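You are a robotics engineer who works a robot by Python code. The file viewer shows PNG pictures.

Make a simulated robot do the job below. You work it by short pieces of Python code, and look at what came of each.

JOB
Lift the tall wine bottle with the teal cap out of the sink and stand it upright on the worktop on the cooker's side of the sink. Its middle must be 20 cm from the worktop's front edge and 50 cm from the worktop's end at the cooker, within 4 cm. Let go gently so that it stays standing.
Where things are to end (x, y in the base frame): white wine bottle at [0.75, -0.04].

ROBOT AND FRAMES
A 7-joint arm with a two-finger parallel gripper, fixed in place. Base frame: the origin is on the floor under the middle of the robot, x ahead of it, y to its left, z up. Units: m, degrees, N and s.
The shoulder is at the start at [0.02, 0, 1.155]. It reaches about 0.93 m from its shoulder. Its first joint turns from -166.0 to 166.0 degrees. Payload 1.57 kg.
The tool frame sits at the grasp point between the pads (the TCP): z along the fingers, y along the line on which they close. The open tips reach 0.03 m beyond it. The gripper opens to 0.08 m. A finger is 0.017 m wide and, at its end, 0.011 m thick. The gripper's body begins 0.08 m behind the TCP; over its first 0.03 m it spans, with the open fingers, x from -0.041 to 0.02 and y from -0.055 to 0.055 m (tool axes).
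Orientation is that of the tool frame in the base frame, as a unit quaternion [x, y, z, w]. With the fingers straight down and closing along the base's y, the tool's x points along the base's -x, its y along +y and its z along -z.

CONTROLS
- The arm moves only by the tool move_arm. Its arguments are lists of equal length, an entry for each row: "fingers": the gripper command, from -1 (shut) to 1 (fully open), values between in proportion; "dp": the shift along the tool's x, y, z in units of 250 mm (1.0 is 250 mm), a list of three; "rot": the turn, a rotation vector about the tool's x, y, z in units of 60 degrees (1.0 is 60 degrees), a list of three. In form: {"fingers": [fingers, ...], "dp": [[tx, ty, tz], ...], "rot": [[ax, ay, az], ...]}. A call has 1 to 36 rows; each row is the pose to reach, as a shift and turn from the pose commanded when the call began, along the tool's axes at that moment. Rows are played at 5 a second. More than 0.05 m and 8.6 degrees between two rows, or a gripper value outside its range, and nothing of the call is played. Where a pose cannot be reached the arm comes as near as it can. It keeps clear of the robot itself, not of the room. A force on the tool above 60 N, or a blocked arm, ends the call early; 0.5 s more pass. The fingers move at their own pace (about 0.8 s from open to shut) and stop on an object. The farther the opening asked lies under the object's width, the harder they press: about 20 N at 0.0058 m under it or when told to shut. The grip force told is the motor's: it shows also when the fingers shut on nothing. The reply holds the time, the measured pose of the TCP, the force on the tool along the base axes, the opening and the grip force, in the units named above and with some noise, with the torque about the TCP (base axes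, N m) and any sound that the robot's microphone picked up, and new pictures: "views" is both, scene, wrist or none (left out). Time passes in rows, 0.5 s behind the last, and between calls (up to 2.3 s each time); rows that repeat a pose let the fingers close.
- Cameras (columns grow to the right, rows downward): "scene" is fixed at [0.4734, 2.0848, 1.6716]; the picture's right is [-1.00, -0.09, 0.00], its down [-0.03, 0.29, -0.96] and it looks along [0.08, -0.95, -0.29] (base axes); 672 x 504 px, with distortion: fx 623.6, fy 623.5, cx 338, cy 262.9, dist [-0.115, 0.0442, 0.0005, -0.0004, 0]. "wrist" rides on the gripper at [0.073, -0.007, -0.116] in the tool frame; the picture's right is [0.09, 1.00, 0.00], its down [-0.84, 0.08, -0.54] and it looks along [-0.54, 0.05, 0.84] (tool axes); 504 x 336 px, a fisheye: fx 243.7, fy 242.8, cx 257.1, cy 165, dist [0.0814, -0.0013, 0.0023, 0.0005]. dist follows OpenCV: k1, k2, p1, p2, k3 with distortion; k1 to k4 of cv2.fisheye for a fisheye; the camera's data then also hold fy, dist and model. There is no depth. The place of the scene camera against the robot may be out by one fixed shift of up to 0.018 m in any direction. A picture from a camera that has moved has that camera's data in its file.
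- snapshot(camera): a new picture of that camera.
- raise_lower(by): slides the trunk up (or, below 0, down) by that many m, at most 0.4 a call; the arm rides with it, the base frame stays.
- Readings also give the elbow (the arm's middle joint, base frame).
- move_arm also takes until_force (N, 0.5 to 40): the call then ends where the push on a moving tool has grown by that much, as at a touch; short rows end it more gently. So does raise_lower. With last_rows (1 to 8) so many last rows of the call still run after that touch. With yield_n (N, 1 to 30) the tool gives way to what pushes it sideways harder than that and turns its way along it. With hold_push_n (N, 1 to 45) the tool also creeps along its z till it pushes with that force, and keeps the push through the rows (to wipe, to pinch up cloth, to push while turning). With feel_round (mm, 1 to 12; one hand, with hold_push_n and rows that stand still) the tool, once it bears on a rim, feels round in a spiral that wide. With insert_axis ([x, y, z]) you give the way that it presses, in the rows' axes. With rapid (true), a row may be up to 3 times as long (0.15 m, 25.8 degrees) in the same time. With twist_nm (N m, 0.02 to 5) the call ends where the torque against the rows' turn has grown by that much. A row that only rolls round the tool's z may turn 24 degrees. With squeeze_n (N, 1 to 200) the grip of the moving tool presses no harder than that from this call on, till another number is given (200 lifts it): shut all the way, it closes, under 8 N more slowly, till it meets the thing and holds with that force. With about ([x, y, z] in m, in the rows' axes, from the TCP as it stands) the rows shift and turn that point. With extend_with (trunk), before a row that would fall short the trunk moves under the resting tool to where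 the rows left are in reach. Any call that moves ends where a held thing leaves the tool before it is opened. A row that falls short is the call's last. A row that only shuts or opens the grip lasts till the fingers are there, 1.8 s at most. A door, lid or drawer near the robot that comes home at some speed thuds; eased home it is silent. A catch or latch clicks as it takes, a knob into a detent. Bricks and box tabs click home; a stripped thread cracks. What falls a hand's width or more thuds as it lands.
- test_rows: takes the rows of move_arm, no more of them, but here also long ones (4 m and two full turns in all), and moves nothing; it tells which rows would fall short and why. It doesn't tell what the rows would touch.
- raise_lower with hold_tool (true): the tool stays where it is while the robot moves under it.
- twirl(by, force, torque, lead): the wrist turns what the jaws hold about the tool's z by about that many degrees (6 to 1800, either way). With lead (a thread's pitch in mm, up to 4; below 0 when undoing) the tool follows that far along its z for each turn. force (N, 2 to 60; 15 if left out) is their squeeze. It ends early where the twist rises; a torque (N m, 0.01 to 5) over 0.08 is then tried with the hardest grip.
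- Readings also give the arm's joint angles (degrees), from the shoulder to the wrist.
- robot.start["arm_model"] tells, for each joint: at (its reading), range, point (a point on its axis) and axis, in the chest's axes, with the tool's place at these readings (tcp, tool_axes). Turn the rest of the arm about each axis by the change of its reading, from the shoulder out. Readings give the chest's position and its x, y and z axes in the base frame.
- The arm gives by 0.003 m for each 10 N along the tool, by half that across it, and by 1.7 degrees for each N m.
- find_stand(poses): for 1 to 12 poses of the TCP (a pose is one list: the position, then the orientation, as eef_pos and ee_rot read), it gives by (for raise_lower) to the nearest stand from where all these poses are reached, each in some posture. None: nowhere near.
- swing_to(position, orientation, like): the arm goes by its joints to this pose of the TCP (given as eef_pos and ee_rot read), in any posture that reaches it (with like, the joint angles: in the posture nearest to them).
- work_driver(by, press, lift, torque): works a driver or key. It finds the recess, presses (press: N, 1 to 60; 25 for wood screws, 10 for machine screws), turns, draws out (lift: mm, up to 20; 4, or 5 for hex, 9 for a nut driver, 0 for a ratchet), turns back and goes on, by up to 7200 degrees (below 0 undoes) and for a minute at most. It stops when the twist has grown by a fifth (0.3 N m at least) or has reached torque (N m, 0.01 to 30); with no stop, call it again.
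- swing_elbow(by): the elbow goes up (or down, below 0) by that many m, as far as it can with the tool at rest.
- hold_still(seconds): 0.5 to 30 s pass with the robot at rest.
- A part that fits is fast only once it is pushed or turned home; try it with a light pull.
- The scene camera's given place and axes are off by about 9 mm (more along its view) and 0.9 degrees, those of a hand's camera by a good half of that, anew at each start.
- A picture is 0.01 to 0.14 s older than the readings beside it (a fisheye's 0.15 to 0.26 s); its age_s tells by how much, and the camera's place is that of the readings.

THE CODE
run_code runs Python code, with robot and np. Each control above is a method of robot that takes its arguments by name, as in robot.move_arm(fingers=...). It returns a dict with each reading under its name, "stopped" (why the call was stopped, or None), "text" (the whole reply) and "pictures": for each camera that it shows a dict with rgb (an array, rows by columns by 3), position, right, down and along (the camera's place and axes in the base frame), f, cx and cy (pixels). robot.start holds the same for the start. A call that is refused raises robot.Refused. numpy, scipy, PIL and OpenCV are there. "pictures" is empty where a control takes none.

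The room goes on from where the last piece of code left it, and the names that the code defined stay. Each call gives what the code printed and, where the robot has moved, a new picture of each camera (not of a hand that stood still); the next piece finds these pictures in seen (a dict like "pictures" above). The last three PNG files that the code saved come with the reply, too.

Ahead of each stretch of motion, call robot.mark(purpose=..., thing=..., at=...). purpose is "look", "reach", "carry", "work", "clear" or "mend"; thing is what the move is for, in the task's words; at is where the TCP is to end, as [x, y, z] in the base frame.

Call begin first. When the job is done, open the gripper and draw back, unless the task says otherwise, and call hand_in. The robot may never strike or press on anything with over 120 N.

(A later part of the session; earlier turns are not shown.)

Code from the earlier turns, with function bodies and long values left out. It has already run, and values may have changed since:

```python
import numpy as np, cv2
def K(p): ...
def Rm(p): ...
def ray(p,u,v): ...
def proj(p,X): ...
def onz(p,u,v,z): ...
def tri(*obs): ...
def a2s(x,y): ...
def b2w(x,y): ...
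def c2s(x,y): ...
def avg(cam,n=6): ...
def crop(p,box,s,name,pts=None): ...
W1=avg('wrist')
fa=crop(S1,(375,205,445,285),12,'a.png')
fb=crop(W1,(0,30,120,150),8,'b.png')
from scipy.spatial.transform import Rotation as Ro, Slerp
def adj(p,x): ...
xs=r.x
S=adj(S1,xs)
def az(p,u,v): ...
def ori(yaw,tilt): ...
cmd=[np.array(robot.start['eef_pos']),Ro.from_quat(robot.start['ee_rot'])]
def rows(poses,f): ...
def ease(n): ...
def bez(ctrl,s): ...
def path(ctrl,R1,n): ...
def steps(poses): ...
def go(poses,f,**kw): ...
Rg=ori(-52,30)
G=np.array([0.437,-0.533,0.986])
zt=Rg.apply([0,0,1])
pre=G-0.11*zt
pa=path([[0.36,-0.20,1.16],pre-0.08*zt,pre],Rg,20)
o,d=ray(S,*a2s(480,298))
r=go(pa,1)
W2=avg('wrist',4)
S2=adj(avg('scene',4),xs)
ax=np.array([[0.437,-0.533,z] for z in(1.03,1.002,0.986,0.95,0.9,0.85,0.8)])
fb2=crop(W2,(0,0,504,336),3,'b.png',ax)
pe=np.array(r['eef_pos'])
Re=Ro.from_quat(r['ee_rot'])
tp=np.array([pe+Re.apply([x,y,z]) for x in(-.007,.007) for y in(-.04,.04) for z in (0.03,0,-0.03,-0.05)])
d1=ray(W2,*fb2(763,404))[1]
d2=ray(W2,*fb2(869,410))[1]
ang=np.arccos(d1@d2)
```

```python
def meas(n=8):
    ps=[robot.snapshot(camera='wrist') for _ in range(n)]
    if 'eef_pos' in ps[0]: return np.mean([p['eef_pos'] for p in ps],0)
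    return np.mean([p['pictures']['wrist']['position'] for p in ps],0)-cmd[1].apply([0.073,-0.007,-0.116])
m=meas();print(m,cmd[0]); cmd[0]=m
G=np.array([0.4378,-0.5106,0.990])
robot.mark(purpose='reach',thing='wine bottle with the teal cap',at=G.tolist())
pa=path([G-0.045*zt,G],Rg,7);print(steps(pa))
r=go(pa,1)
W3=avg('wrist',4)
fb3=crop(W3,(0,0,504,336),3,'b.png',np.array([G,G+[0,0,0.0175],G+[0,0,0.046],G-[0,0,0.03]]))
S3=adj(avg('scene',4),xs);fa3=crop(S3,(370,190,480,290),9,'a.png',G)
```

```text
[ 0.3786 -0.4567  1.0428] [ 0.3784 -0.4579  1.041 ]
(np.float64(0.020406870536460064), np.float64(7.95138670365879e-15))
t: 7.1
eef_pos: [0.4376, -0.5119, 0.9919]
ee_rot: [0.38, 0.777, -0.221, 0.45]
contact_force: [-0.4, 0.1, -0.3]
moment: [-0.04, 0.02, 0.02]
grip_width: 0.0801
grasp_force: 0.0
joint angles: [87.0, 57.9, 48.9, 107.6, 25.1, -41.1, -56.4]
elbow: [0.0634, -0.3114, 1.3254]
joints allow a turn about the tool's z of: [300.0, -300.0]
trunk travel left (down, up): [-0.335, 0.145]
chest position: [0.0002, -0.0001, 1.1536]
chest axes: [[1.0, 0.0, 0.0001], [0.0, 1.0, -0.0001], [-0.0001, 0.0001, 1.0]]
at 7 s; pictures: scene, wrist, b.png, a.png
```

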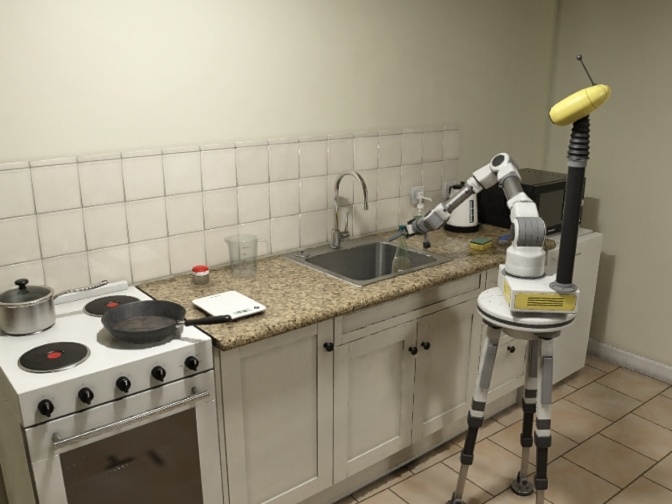

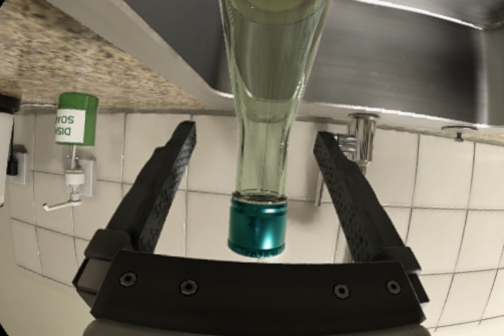

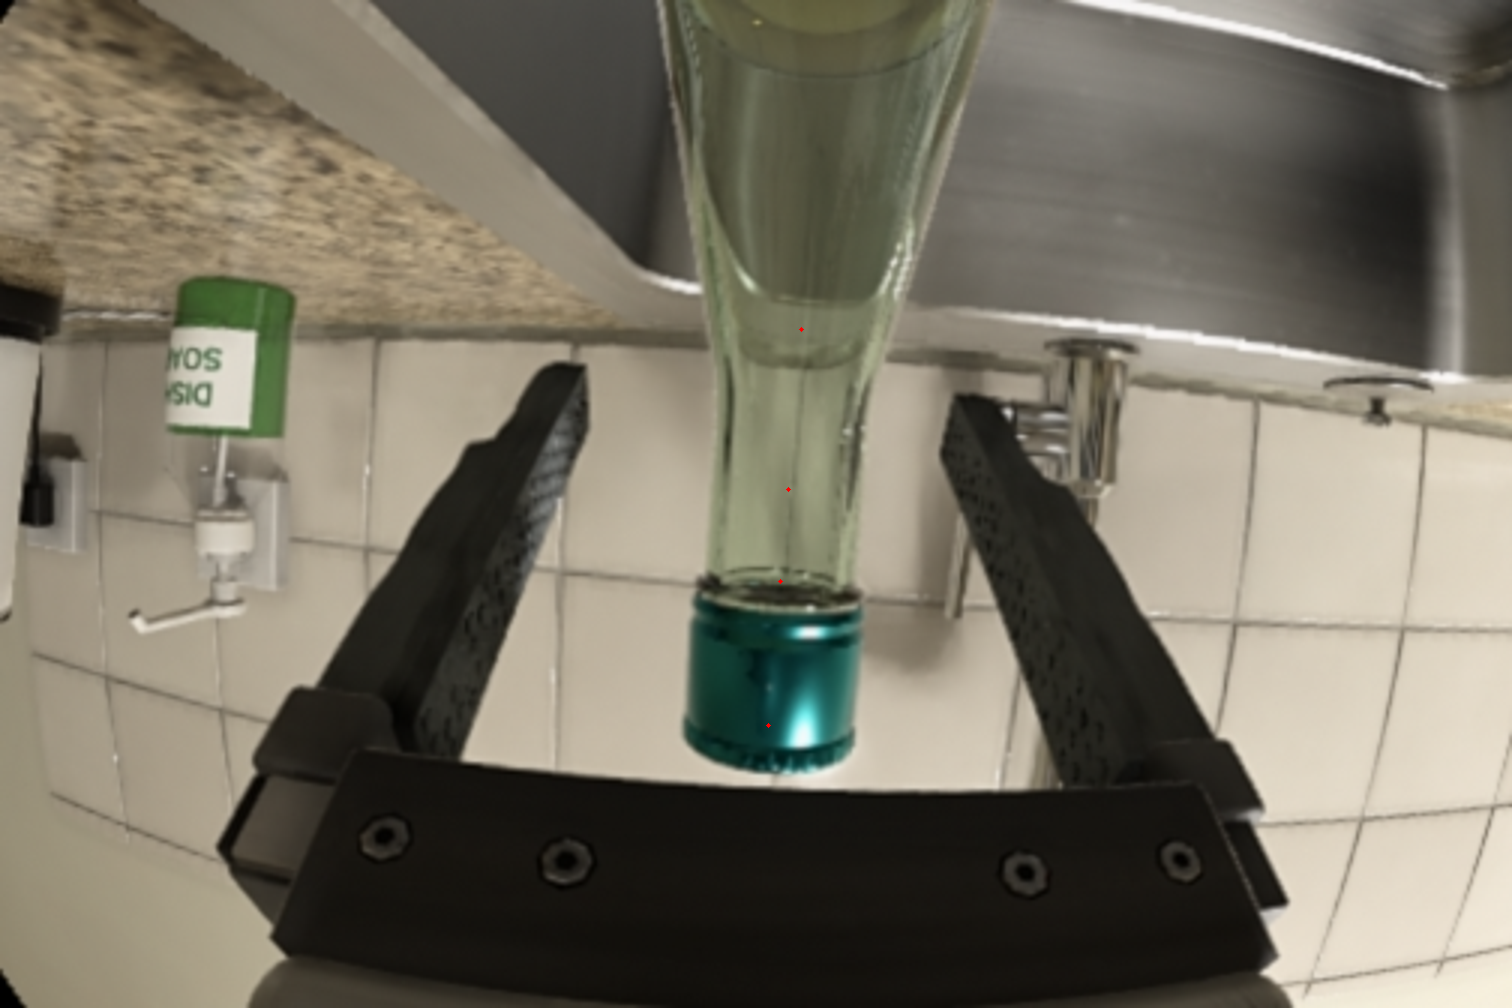

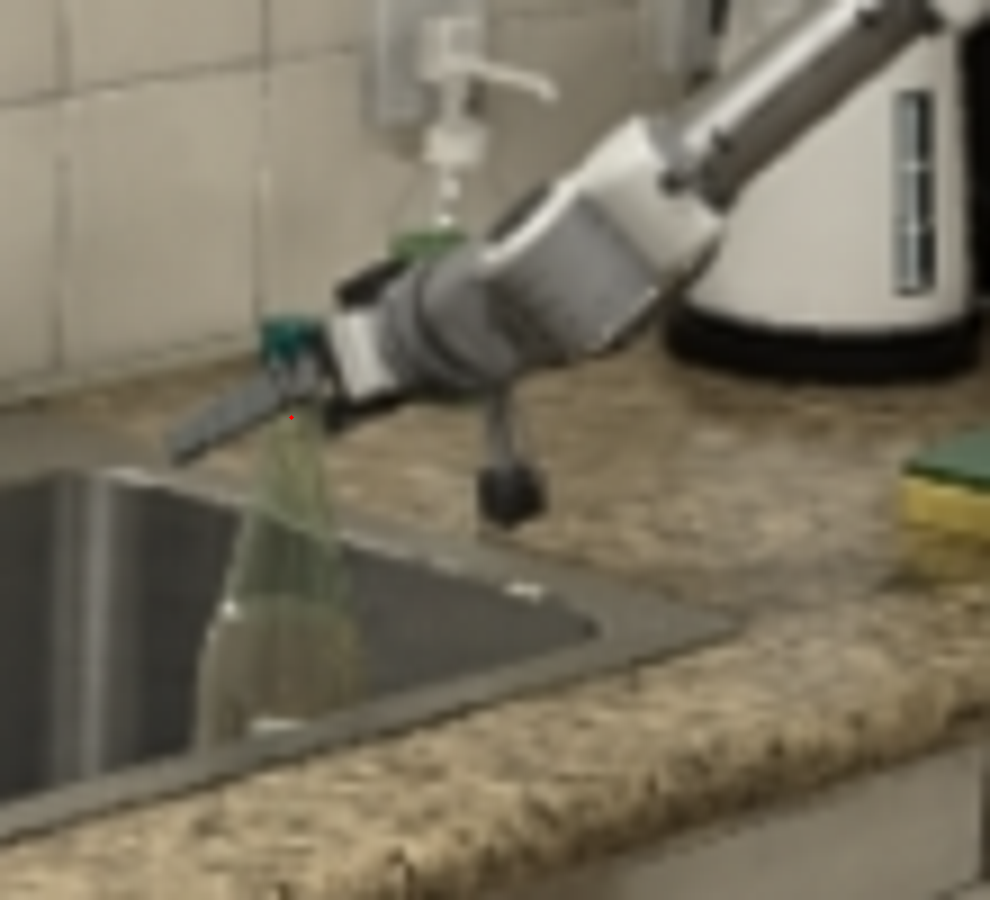

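```python
r=go([(G,Rg)]*5,[0.4,0.0,-0.4,-1,-1])
if 0.018<r['grip_width']<0.034 and not r['stopped']:
    L=G+[0,0,0.225]
    robot.mark(purpose='carry',thing='wine bottle with the teal cap',at=L.tolist())
    r=go(path([L],Rg,13),-1)
W4=avg('wrist',4);S4=adj(avg('scene',6),xs)
fb4=crop(W4,(0,0,504,336),3,'b.png')
fa4=crop(S4,(320,150,470,290),8,'a.png',np.array([cmd[0],cmd[0]-[0,0,0.25]]))
```

```text
t: 8.8
eef_pos: [0.4379, -0.5123, 0.9908]
ee_rot: [0.38, 0.778, -0.222, 0.449]
contact_force: [0.9, 0.6, -0.1]
mean force: [0.48, 0.26, 0.2]
moment: [-0.03, -0.01, 0.01]
grip_width: 0.0282
grasp_force: 20.4
joint angles: [86.8, 57.9, 48.9, 107.6, 25.1, -41.2, -56.5]
elbow: [0.0634, -0.3114, 1.3254]
joints allow a turn about the tool's z of: [300.0, -300.0]
trunk travel left (down, up): [-0.335, 0.145]
chest position: [0.0004, -0.0001, 1.1536]
chest axes: [[1.0, 0.0, -0.0001], [0.0, 1.0, -0.0001], [0.0001, 0.0001, 1.0]]
t: 10.7
eef_pos: [0.4353, -0.5117, 1.1421]
ee_rot: [0.38, 0.778, -0.221, 0.449]
contact_force: [-0.2, -0.2, -1.0]
moment: [-0.03, 0.0, -0.02]
grip_width: 0.0
grasp_force: 14.5
joint angles: [86.2, 35.0, 47.1, 106.0, 49.6, -24.2, -65.8]
elbow: [0.0581, -0.221, 1.4328]
joints allow a turn about the tool's z of: [320.0, -320.0]
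trunk travel left (down, up): [-0.334, 0.146]
chest position: [0.0002, 0.0004, 1.1541]
chest axes: [[1.0, 0.0, 0.0001], [0.0, 1.0, -0.0006], [-0.0001, 0.0006, 1.0]]
stopped in row 9: the held thing left the tool; the commanded pose is now the measured one
at 11 s; pictures: scene, wrist, b.png, a.png
```

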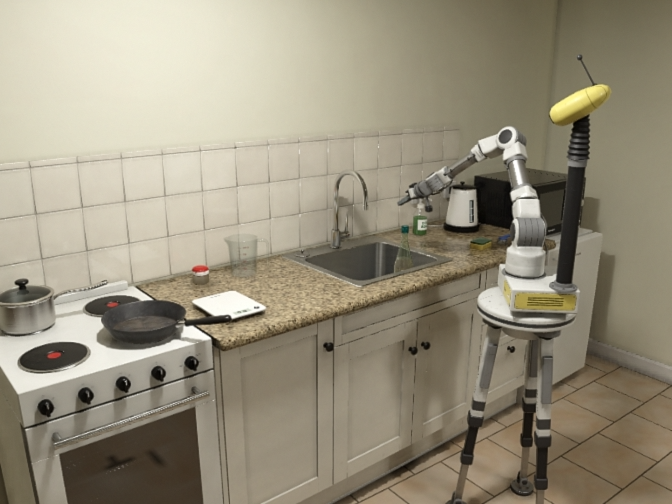

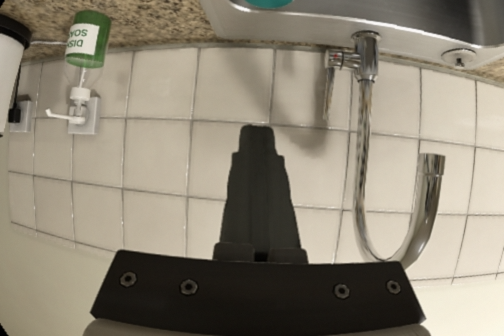

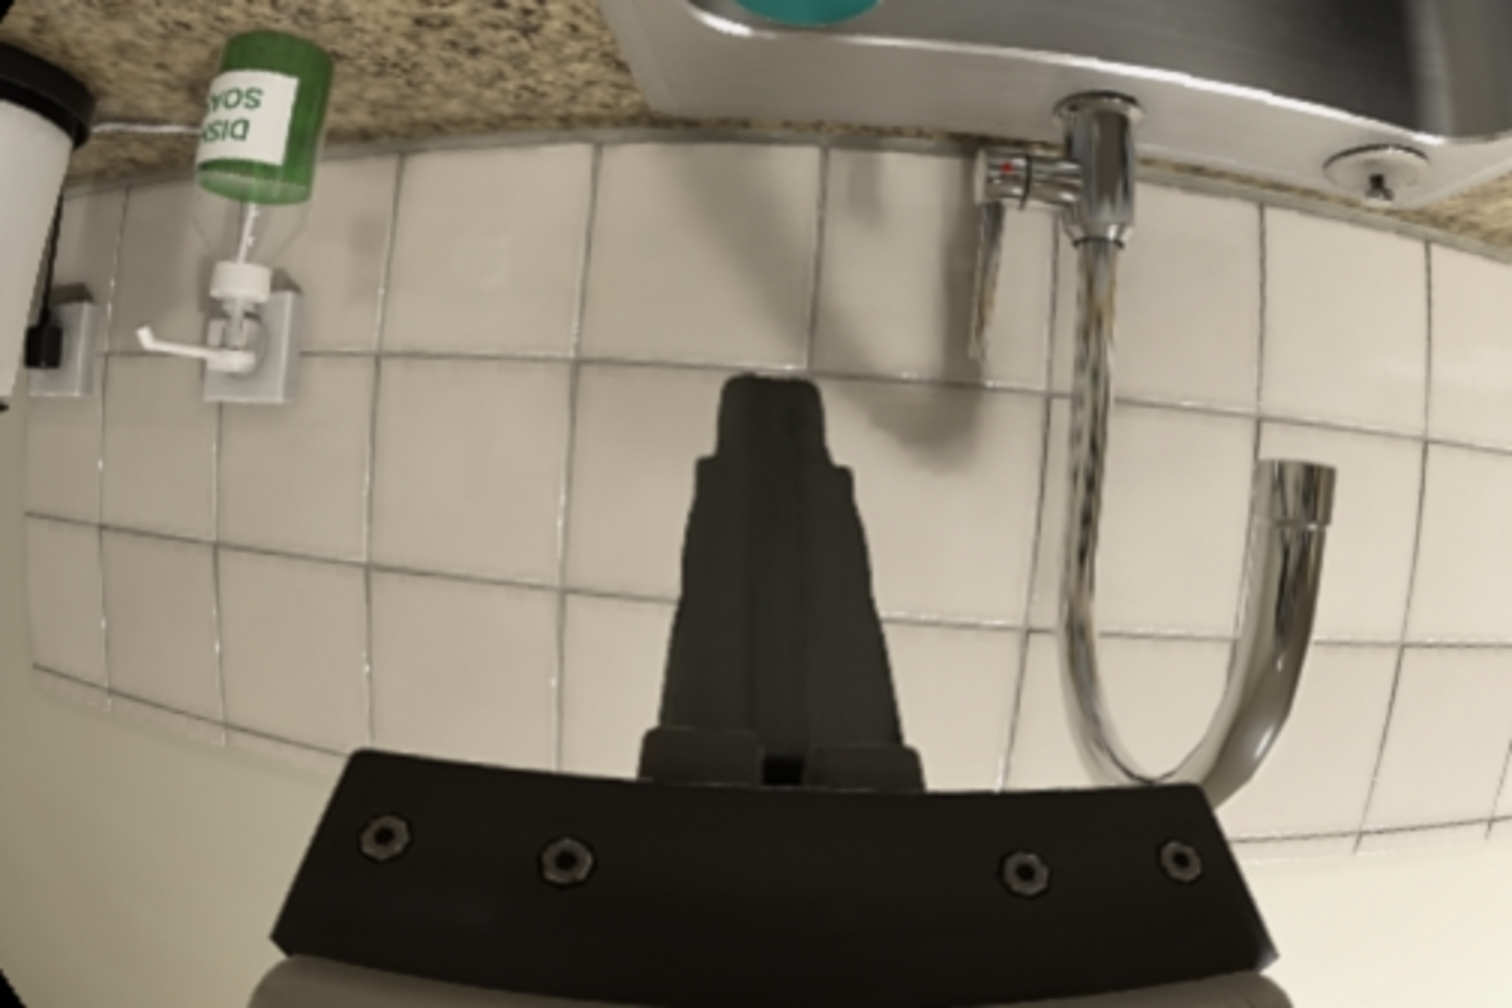

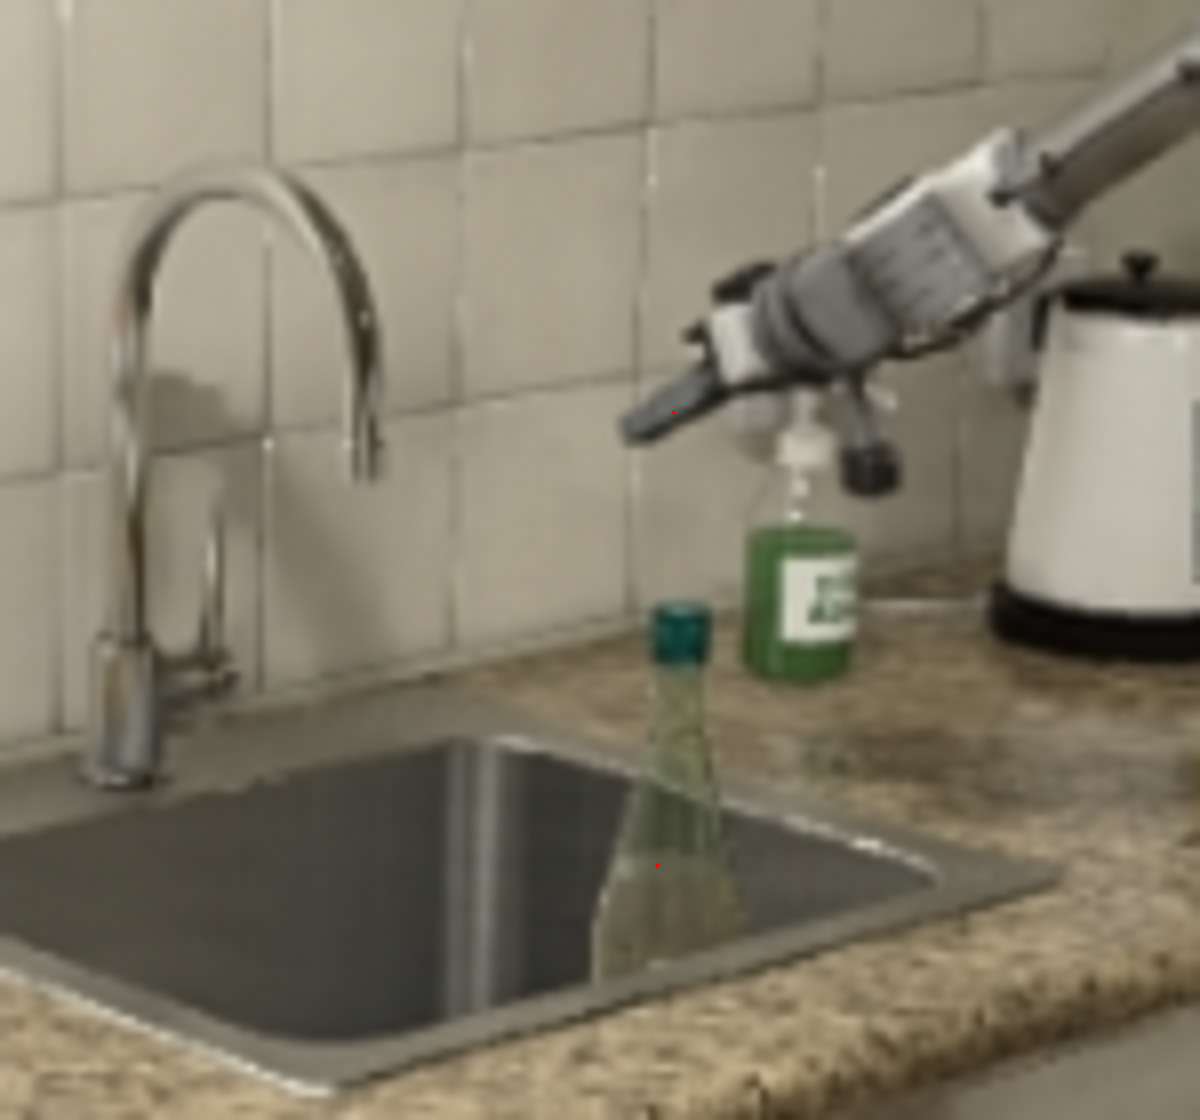

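```python
W5=avg('wrist',6);S5=adj(avg('scene',8),xs)
fa5=crop(S5,(375,205,445,285),12,'a.png')
def capc(p,box):
    im=p['rgb'][box[1]:box[3],box[0]:box[2]].astype(float); w=np.clip((im[...,1]+im[...,2])/2-im[...,0]-5,0,None)
    v,u=np.mgrid[box[1]:box[3],box[0]:box[2]]; return (u*w).sum()/w.sum(),(v*w).sum()/w.sum()
for p in (S,S4,S5): print(capc(p,(394,220,411,236)))
th=np.linspace(0,2*np.pi,24,endpoint=False)
def ring(x,y,z,r_): return np.c_[x+r_*np.cos(th),y+r_*np.sin(th),z+0*th]
fb5=crop(W5,(210,0,330,50),10,'b.png',ring(0.4374,-0.5101,1.037,0.0158))
print('spout',tri((S,*a2s(480,298)),(W5,*fb4(1298,465))))
o,d=ray(S3,*fa3(512,527)); print([Rg.inv().apply(o+d*(y-o[1])/d[1]-G) for y in(-0.39,-0.38,-0.37)])
print('sink inner front',[onz(W1,*fb(*q),0.905) for q in[(260,0),(570,320),(950,680)]])
print(r.keys())
```

```text
(np.float64(402.1866840731071), np.float64(228.5065274151436))
(np.float64(404.5090909090909), np.float64(228.888995215311))
(np.float64(404.51971153846154), np.float64(228.88509615384615))
spout (array([ 0.5931, -0.4523,  1.1196]), [0.004477937264392641, 0.00447793726439266])
[array([ 0.0934, -0.0049, -0.1272]), array([ 0.0948,  0.0017, -0.1351]), array([ 0.0961,  0.0083, -0.1431])]
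sink inner front [array([ 0.3125, -0.4142,  0.905 ]), array([ 0.395 , -0.3327,  0.905 ]), array([ 0.4838, -0.2423,  0.905 ])]
dict_keys(['stopped', 'text', 't', 'eef_pos', 'ee_rot', 'contact_force', 'moment', 'grip_width', 'grasp_force', 'joint angles', 'elbow', "joints allow a turn about the tool's z of", 'trunk travel left (down, up)', 'chest position', 'chest axes', 'stopped in row 9', 'pictures'])
at 11 s; pictures: a.png, b.png
```

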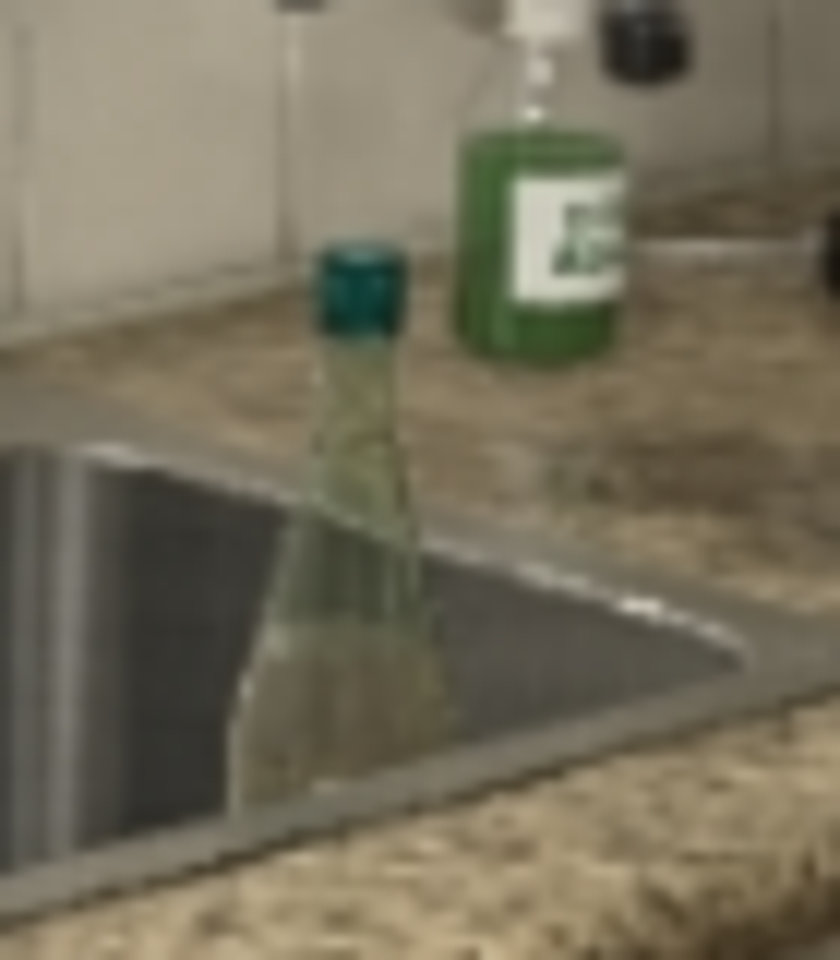

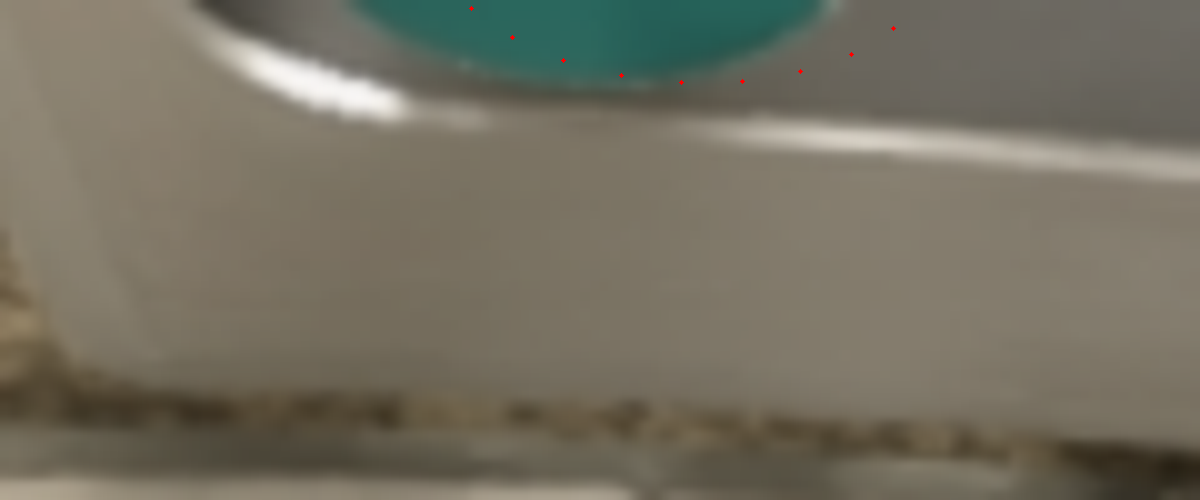

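```python
cmd[0]=meas(10); cmd[1]=Rg
Rh=ori(-52,10); B=np.array([0.428,-0.507,0.9965]); G2=B+0.004*Rh.apply([0,0,1])
pa=path([G2],Rh,12);print(cmd[0],G2,steps(pa))
t_=robot.test_rows(**rows(pa,1))['text'];print(t_)
if 'every row' in t_:
    robot.mark(purpose='mend',thing='wine bottle with the teal cap',at=G2.tolist())
    r=go(pa,1)
    W6=avg('wrist',6)
    fb6=crop(W6,(0,0,504,336),3,'b.png',np.array([B,B+[0,0,0.01],B-[0,0,0.01],B+[0,0,0.04]]))
    S6=adj(avg('scene',4),xs);fa6=crop(S6,(370,190,480,290),9,'a.png',B);print(capc(S6,(394,220,411,236)))
```

```text
[ 0.4354 -0.5134  1.1423] [ 0.4304 -0.5101  0.9958] (np.float64(0.018161125061245096), np.float64(2.4768518518518605))
every row is in reach
t: 13.4
eef_pos: [0.4311, -0.5111, 0.996]
ee_rot: [0.337, 0.688, -0.284, 0.576]
contact_force: [-0.2, 0.6, 0.4]
moment: [-0.02, -0.03, 0.01]
grip_width: 0.0794
grasp_force: 0.0
joint angles: [89.9, 67.8, 49.3, 111.6, -3.1, -62.8, -45.0]
elbow: [0.0469, -0.34, 1.2696]
joints allow a turn about the tool's z of: [280.0, -280.0]
trunk travel left (down, up): [-0.334, 0.146]
chest position: [0.0003, -0.0001, 1.1532]
chest axes: [[1.0, 0.0, 0.0], [0.0, 1.0, 0.0], [0.0, 0.0, 1.0]]
(np.float64(404.40978432404), np.float64(228.85165702261966))
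at 13 s; pictures: scene, wrist, b.png, a.png
```

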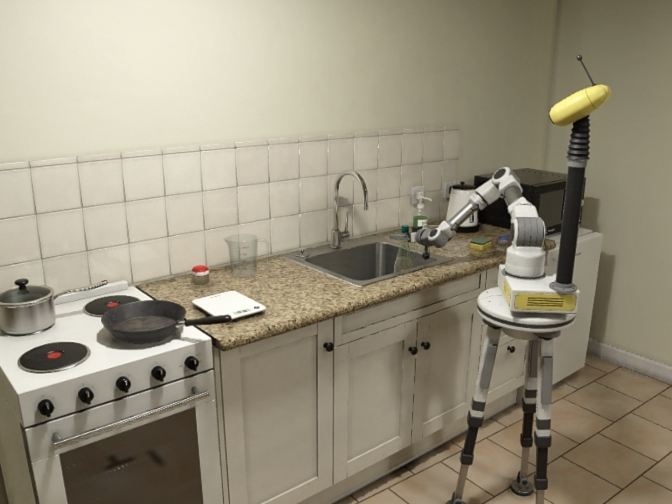

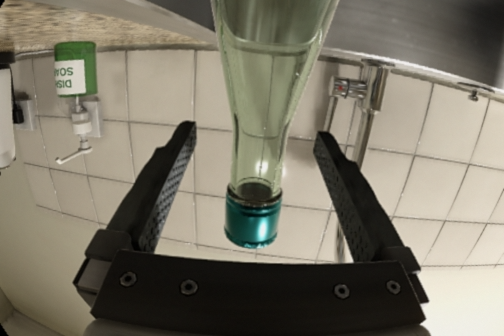

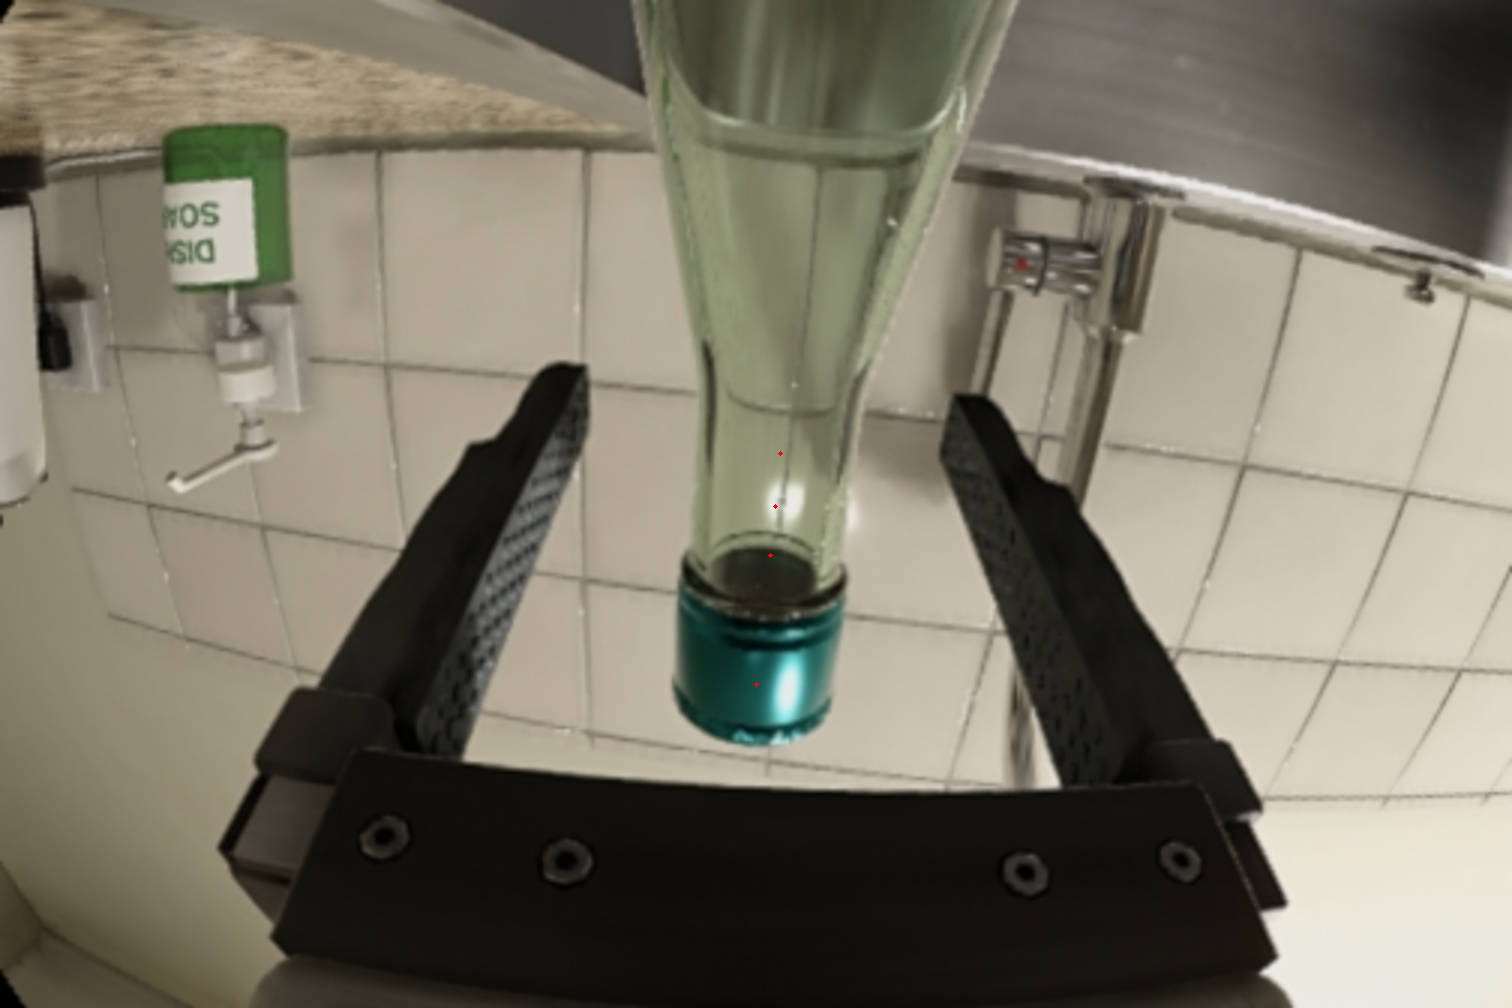

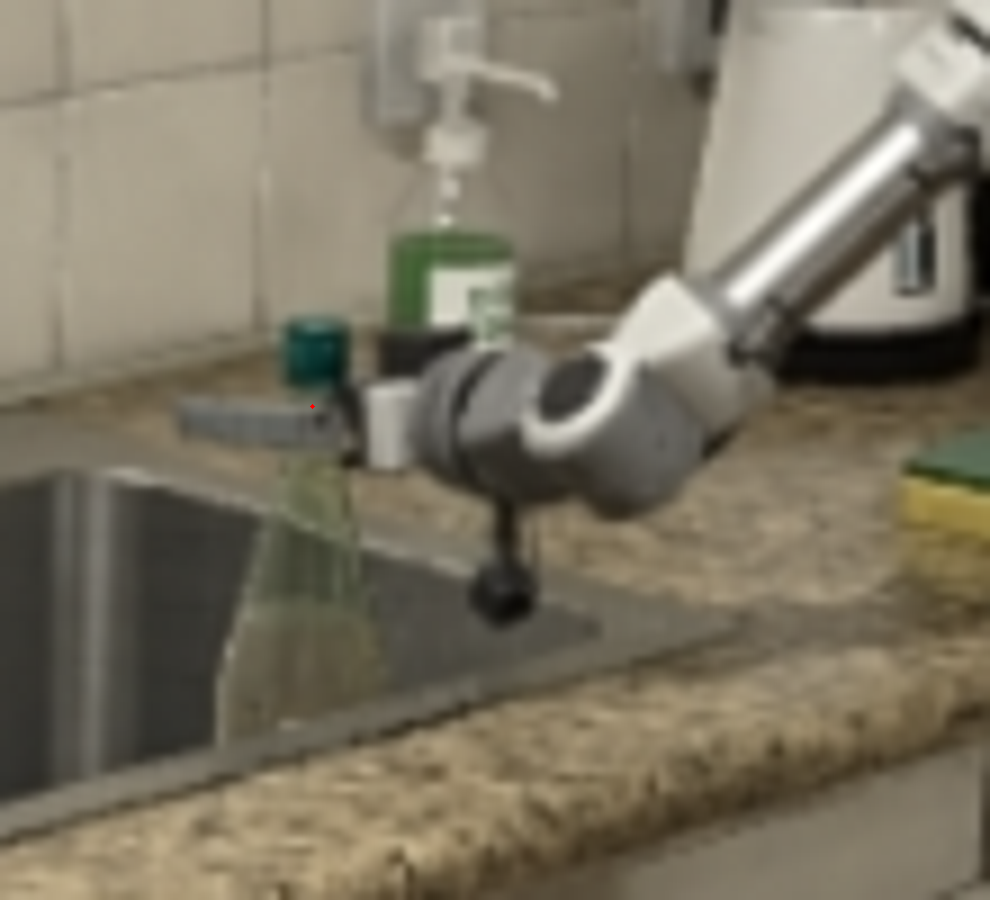

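```python
G3=G2-0.0007*Rh.apply([0,1,0])
robot.mark(purpose='mend',thing='wine bottle with the teal cap',at=G3.tolist())
r=go([(G3,Rh)]*2,[-1,-1],squeeze_n=200)
W7=avg('wrist',4)
if 0.018<r['grip_width']<0.034 and not r['stopped']:
    L=G3+[0,0,0.015]
    robot.mark(purpose='carry',thing='wine bottle with the teal cap',at=L.tolist())
    r=go(path([L],Rh,7),-1)
W8=avg('wrist',4);S8=adj(avg('scene',6),xs);print(capc(S8,(394,214,411,236)))
fb7=crop(W7,(180,60,340,270),5,'a.png');fb8=crop(W8,(180,60,340,270),5,'b.png')
```

```text
t: 14.6
eef_pos: [0.4297, -0.5108, 0.9959]
ee_rot: [0.337, 0.688, -0.284, 0.577]
contact_force: [1.1, 1.1, 0.2]
moment: [0.01, -0.04, 0.0]
grip_width: 0.0276
grasp_force: 20.2
joint angles: [90.0, 67.7, 49.2, 111.8, -3.1, -62.9, -44.8]
elbow: [0.0469, -0.34, 1.2696]
joints allow a turn about the tool's z of: [280.0, -280.0]
trunk travel left (down, up): [-0.334, 0.146]
chest position: [0.0004, -0.0, 1.1532]
chest axes: [[1.0, 0.0, -0.0001], [0.0, 1.0, -0.0001], [0.0001, 0.0001, 1.0]]
t: 16.3
eef_pos: [0.4319, -0.5095, 1.0096]
ee_rot: [0.336, 0.687, -0.285, 0.577]
contact_force: [-0.5, -0.3, -12.1]
moment: [-0.08, -0.09, -0.01]
grip_width: 0.0274
grasp_force: 19.5
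joint angles: [90.2, 65.6, 49.9, 112.7, -1.7, -62.3, -44.8]
elbow: [0.0456, -0.3368, 1.282]
joints allow a turn about the tool's z of: [280.0, -280.0]
trunk travel left (down, up): [-0.334, 0.146]
chest position: [0.0002, -0.0015, 1.1525]
chest axes: [[1.0, 0.0, -0.0005], [0.0, 1.0, 0.0006], [0.0005, -0.0006, 1.0]]
(np.float64(404.57951864086834), np.float64(226.0094384143464))
at 16 s; pictures: scene, wrist, a.png, b.png
```

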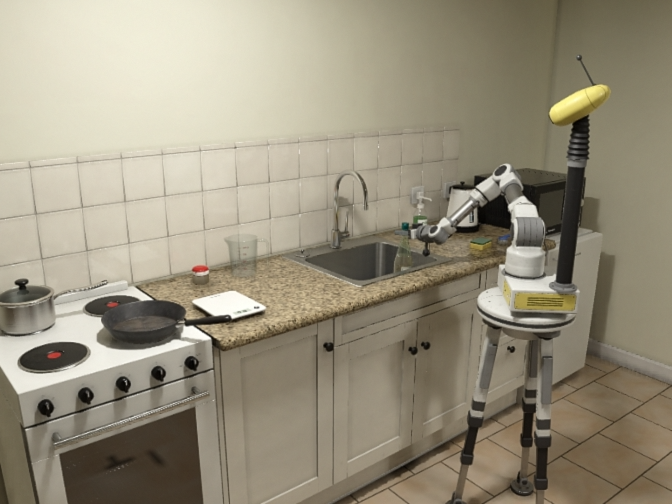

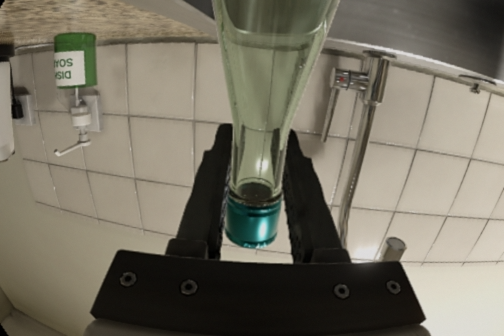

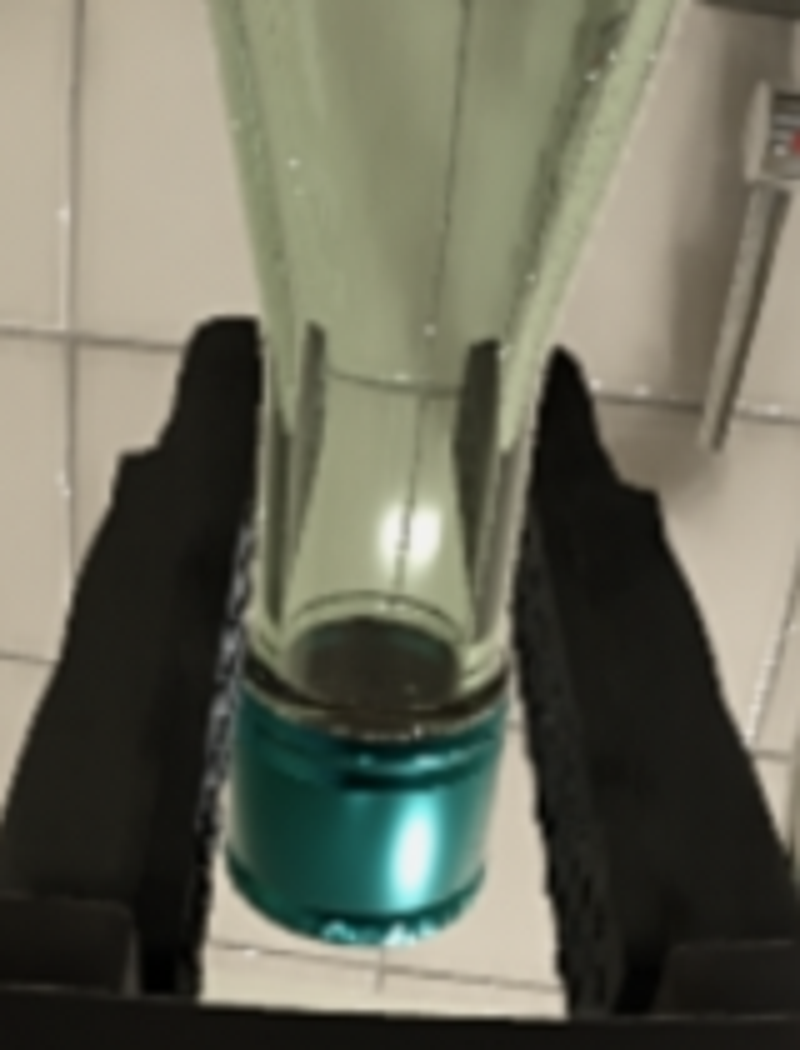

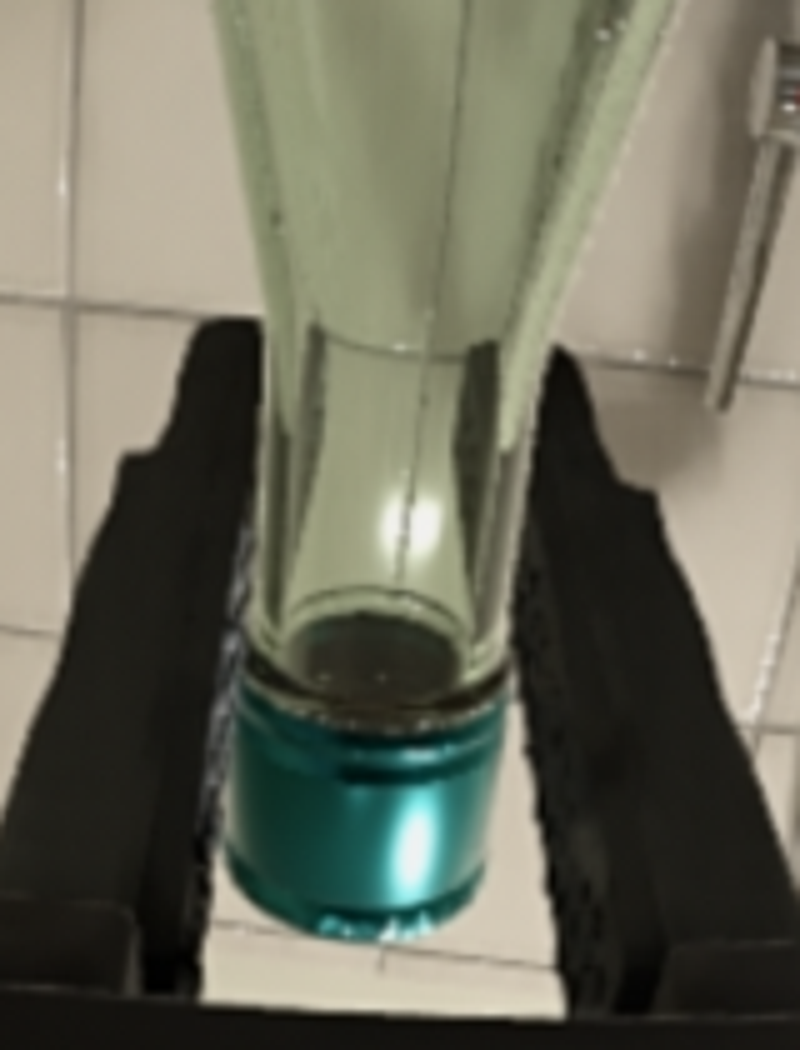

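```python
def trap(n,k):
    v=np.ones(n); w=0.5-0.5*np.cos(np.pi*(np.arange(k)+0.5)/k); v[:k]=w; v[-k:]=w[::-1]; return np.cumsum(v)/v.sum()
def line(p,n,k): return [(cmd[0]+(p-cmd[0])*s,cmd[1]) for s in trap(n,k)]
L=G3+[0,0,0.05]
robot.mark(purpose='carry',thing='wine bottle with the teal cap',at=L.tolist())
pa=line(L,8,3);print(steps(pa))
r=go(pa,-1)
W9=avg('wrist',4);S9=adj(avg('scene',6),xs);print(capc(S9,(394,205,411,236)))
for w in(W7,W8,W9):print(capc(w,(215,180,295,260)))
fb9=crop(W9,(180,60,340,270),5,'b.png')
```

```text
(np.float64(0.007000000000000117), np.float64(0.0))
t: 18.7
eef_pos: [0.4307, -0.5102, 1.0439]
ee_rot: [0.337, 0.688, -0.284, 0.577]
contact_force: [-0.4, 0.8, -11.9]
moment: [-0.11, -0.06, -0.03]
grip_width: 0.0274
grasp_force: 19.5
joint angles: [91.6, 61.4, 52.4, 114.1, 1.8, -60.1, -45.6]
elbow: [0.0379, -0.3264, 1.3073]
joints allow a turn about the tool's z of: [290.0, -290.0]
trunk travel left (down, up): [-0.334, 0.146]
chest position: [0.0017, -0.0011, 1.1551]
chest axes: [[1.0, 0.0, -0.0006], [0.0, 1.0, 0.0007], [0.0006, -0.0007, 1.0]]
(np.float64(404.8625760649087), np.float64(217.96703853955376))
(np.float64(254.5087882720253), np.float64(226.46259845048888))
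(np.float64(254.72516340921533), np.float64(225.52647068293783))
(np.float64(255.0621366939911), np.float64(224.5491334541266))
at 19 s; pictures: scene, wrist, b.png
```

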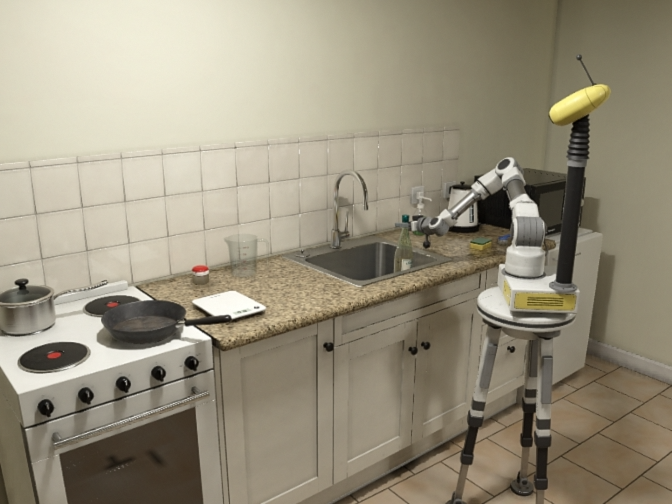

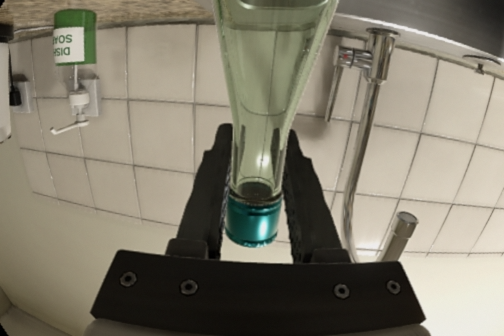

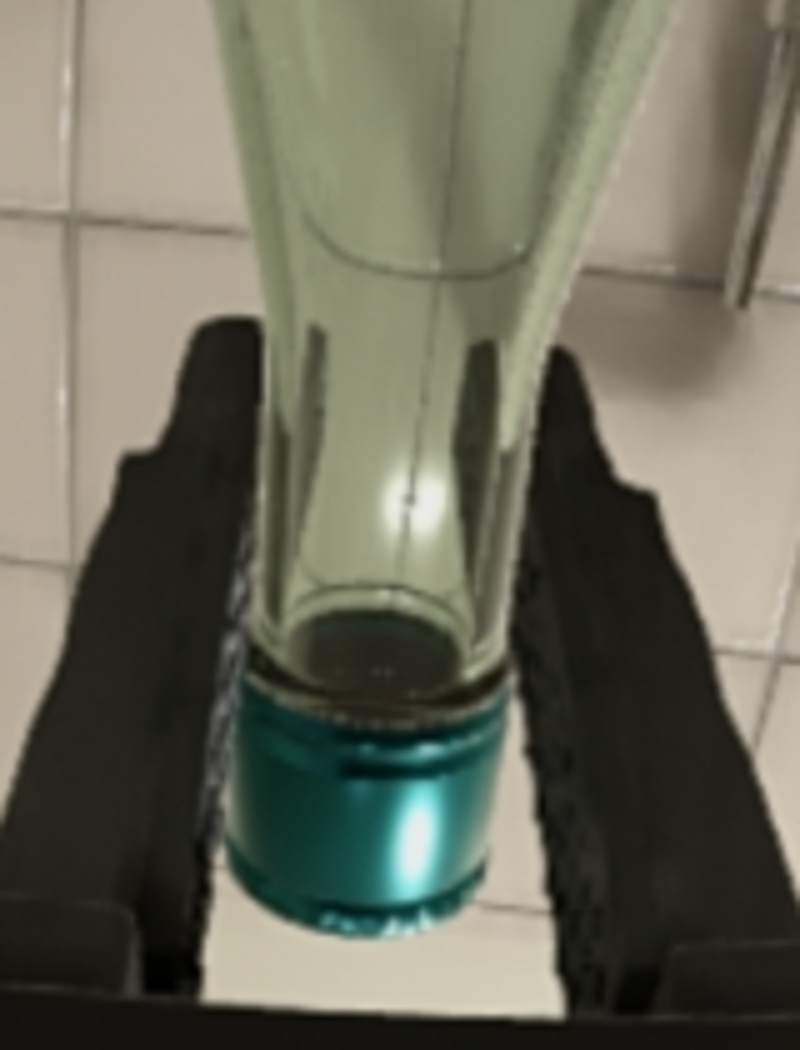

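```python
L=np.array([G3[0],G3[1],1.195])
robot.mark(purpose='carry',thing='wine bottle with the teal cap',at=L.tolist())
pa=line(L,22,4);print(steps(pa))
r=go(pa,-1)
W10=avg('wrist',4);S10=adj(avg('scene',8),xs)
print(capc(W10,(215,170,295,260)))
fb10=crop(W10,(180,60,340,270),5,'b.png')
bc=cmd[0]-0.004*Rh.apply([0,0,1])
fa10=crop(S10,(360,155,460,275),9,'a.png',np.r_[ring(bc[0],bc[1],0.94,0.039),[bc]])
```

```text
(np.float64(0.008288588483926107), np.float64(0.0))
t: 23.6
eef_pos: [0.4305, -0.5107, 1.1959]
ee_rot: [0.336, 0.688, -0.284, 0.577]
contact_force: [0.0, 0.0, -12.0]
moment: [-0.07, -0.1, -0.04]
grip_width: 0.0273
grasp_force: 19.9
joint angles: [98.0, 41.5, 62.5, 113.8, 19.0, -45.1, -48.7]
elbow: [0.012, -0.2529, 1.4108]
joints allow a turn about the tool's z of: [310.0, -310.0]
trunk travel left (down, up): [-0.334, 0.146]
chest position: [0.0016, -0.0011, 1.1547]
chest axes: [[1.0, 0.0, -0.0005], [0.0, 1.0, 0.0007], [0.0005, -0.0007, 1.0]]
(np.float64(255.78608405056906), np.float64(222.90091743119265))
at 24 s; pictures: scene, wrist, b.png, a.png
```

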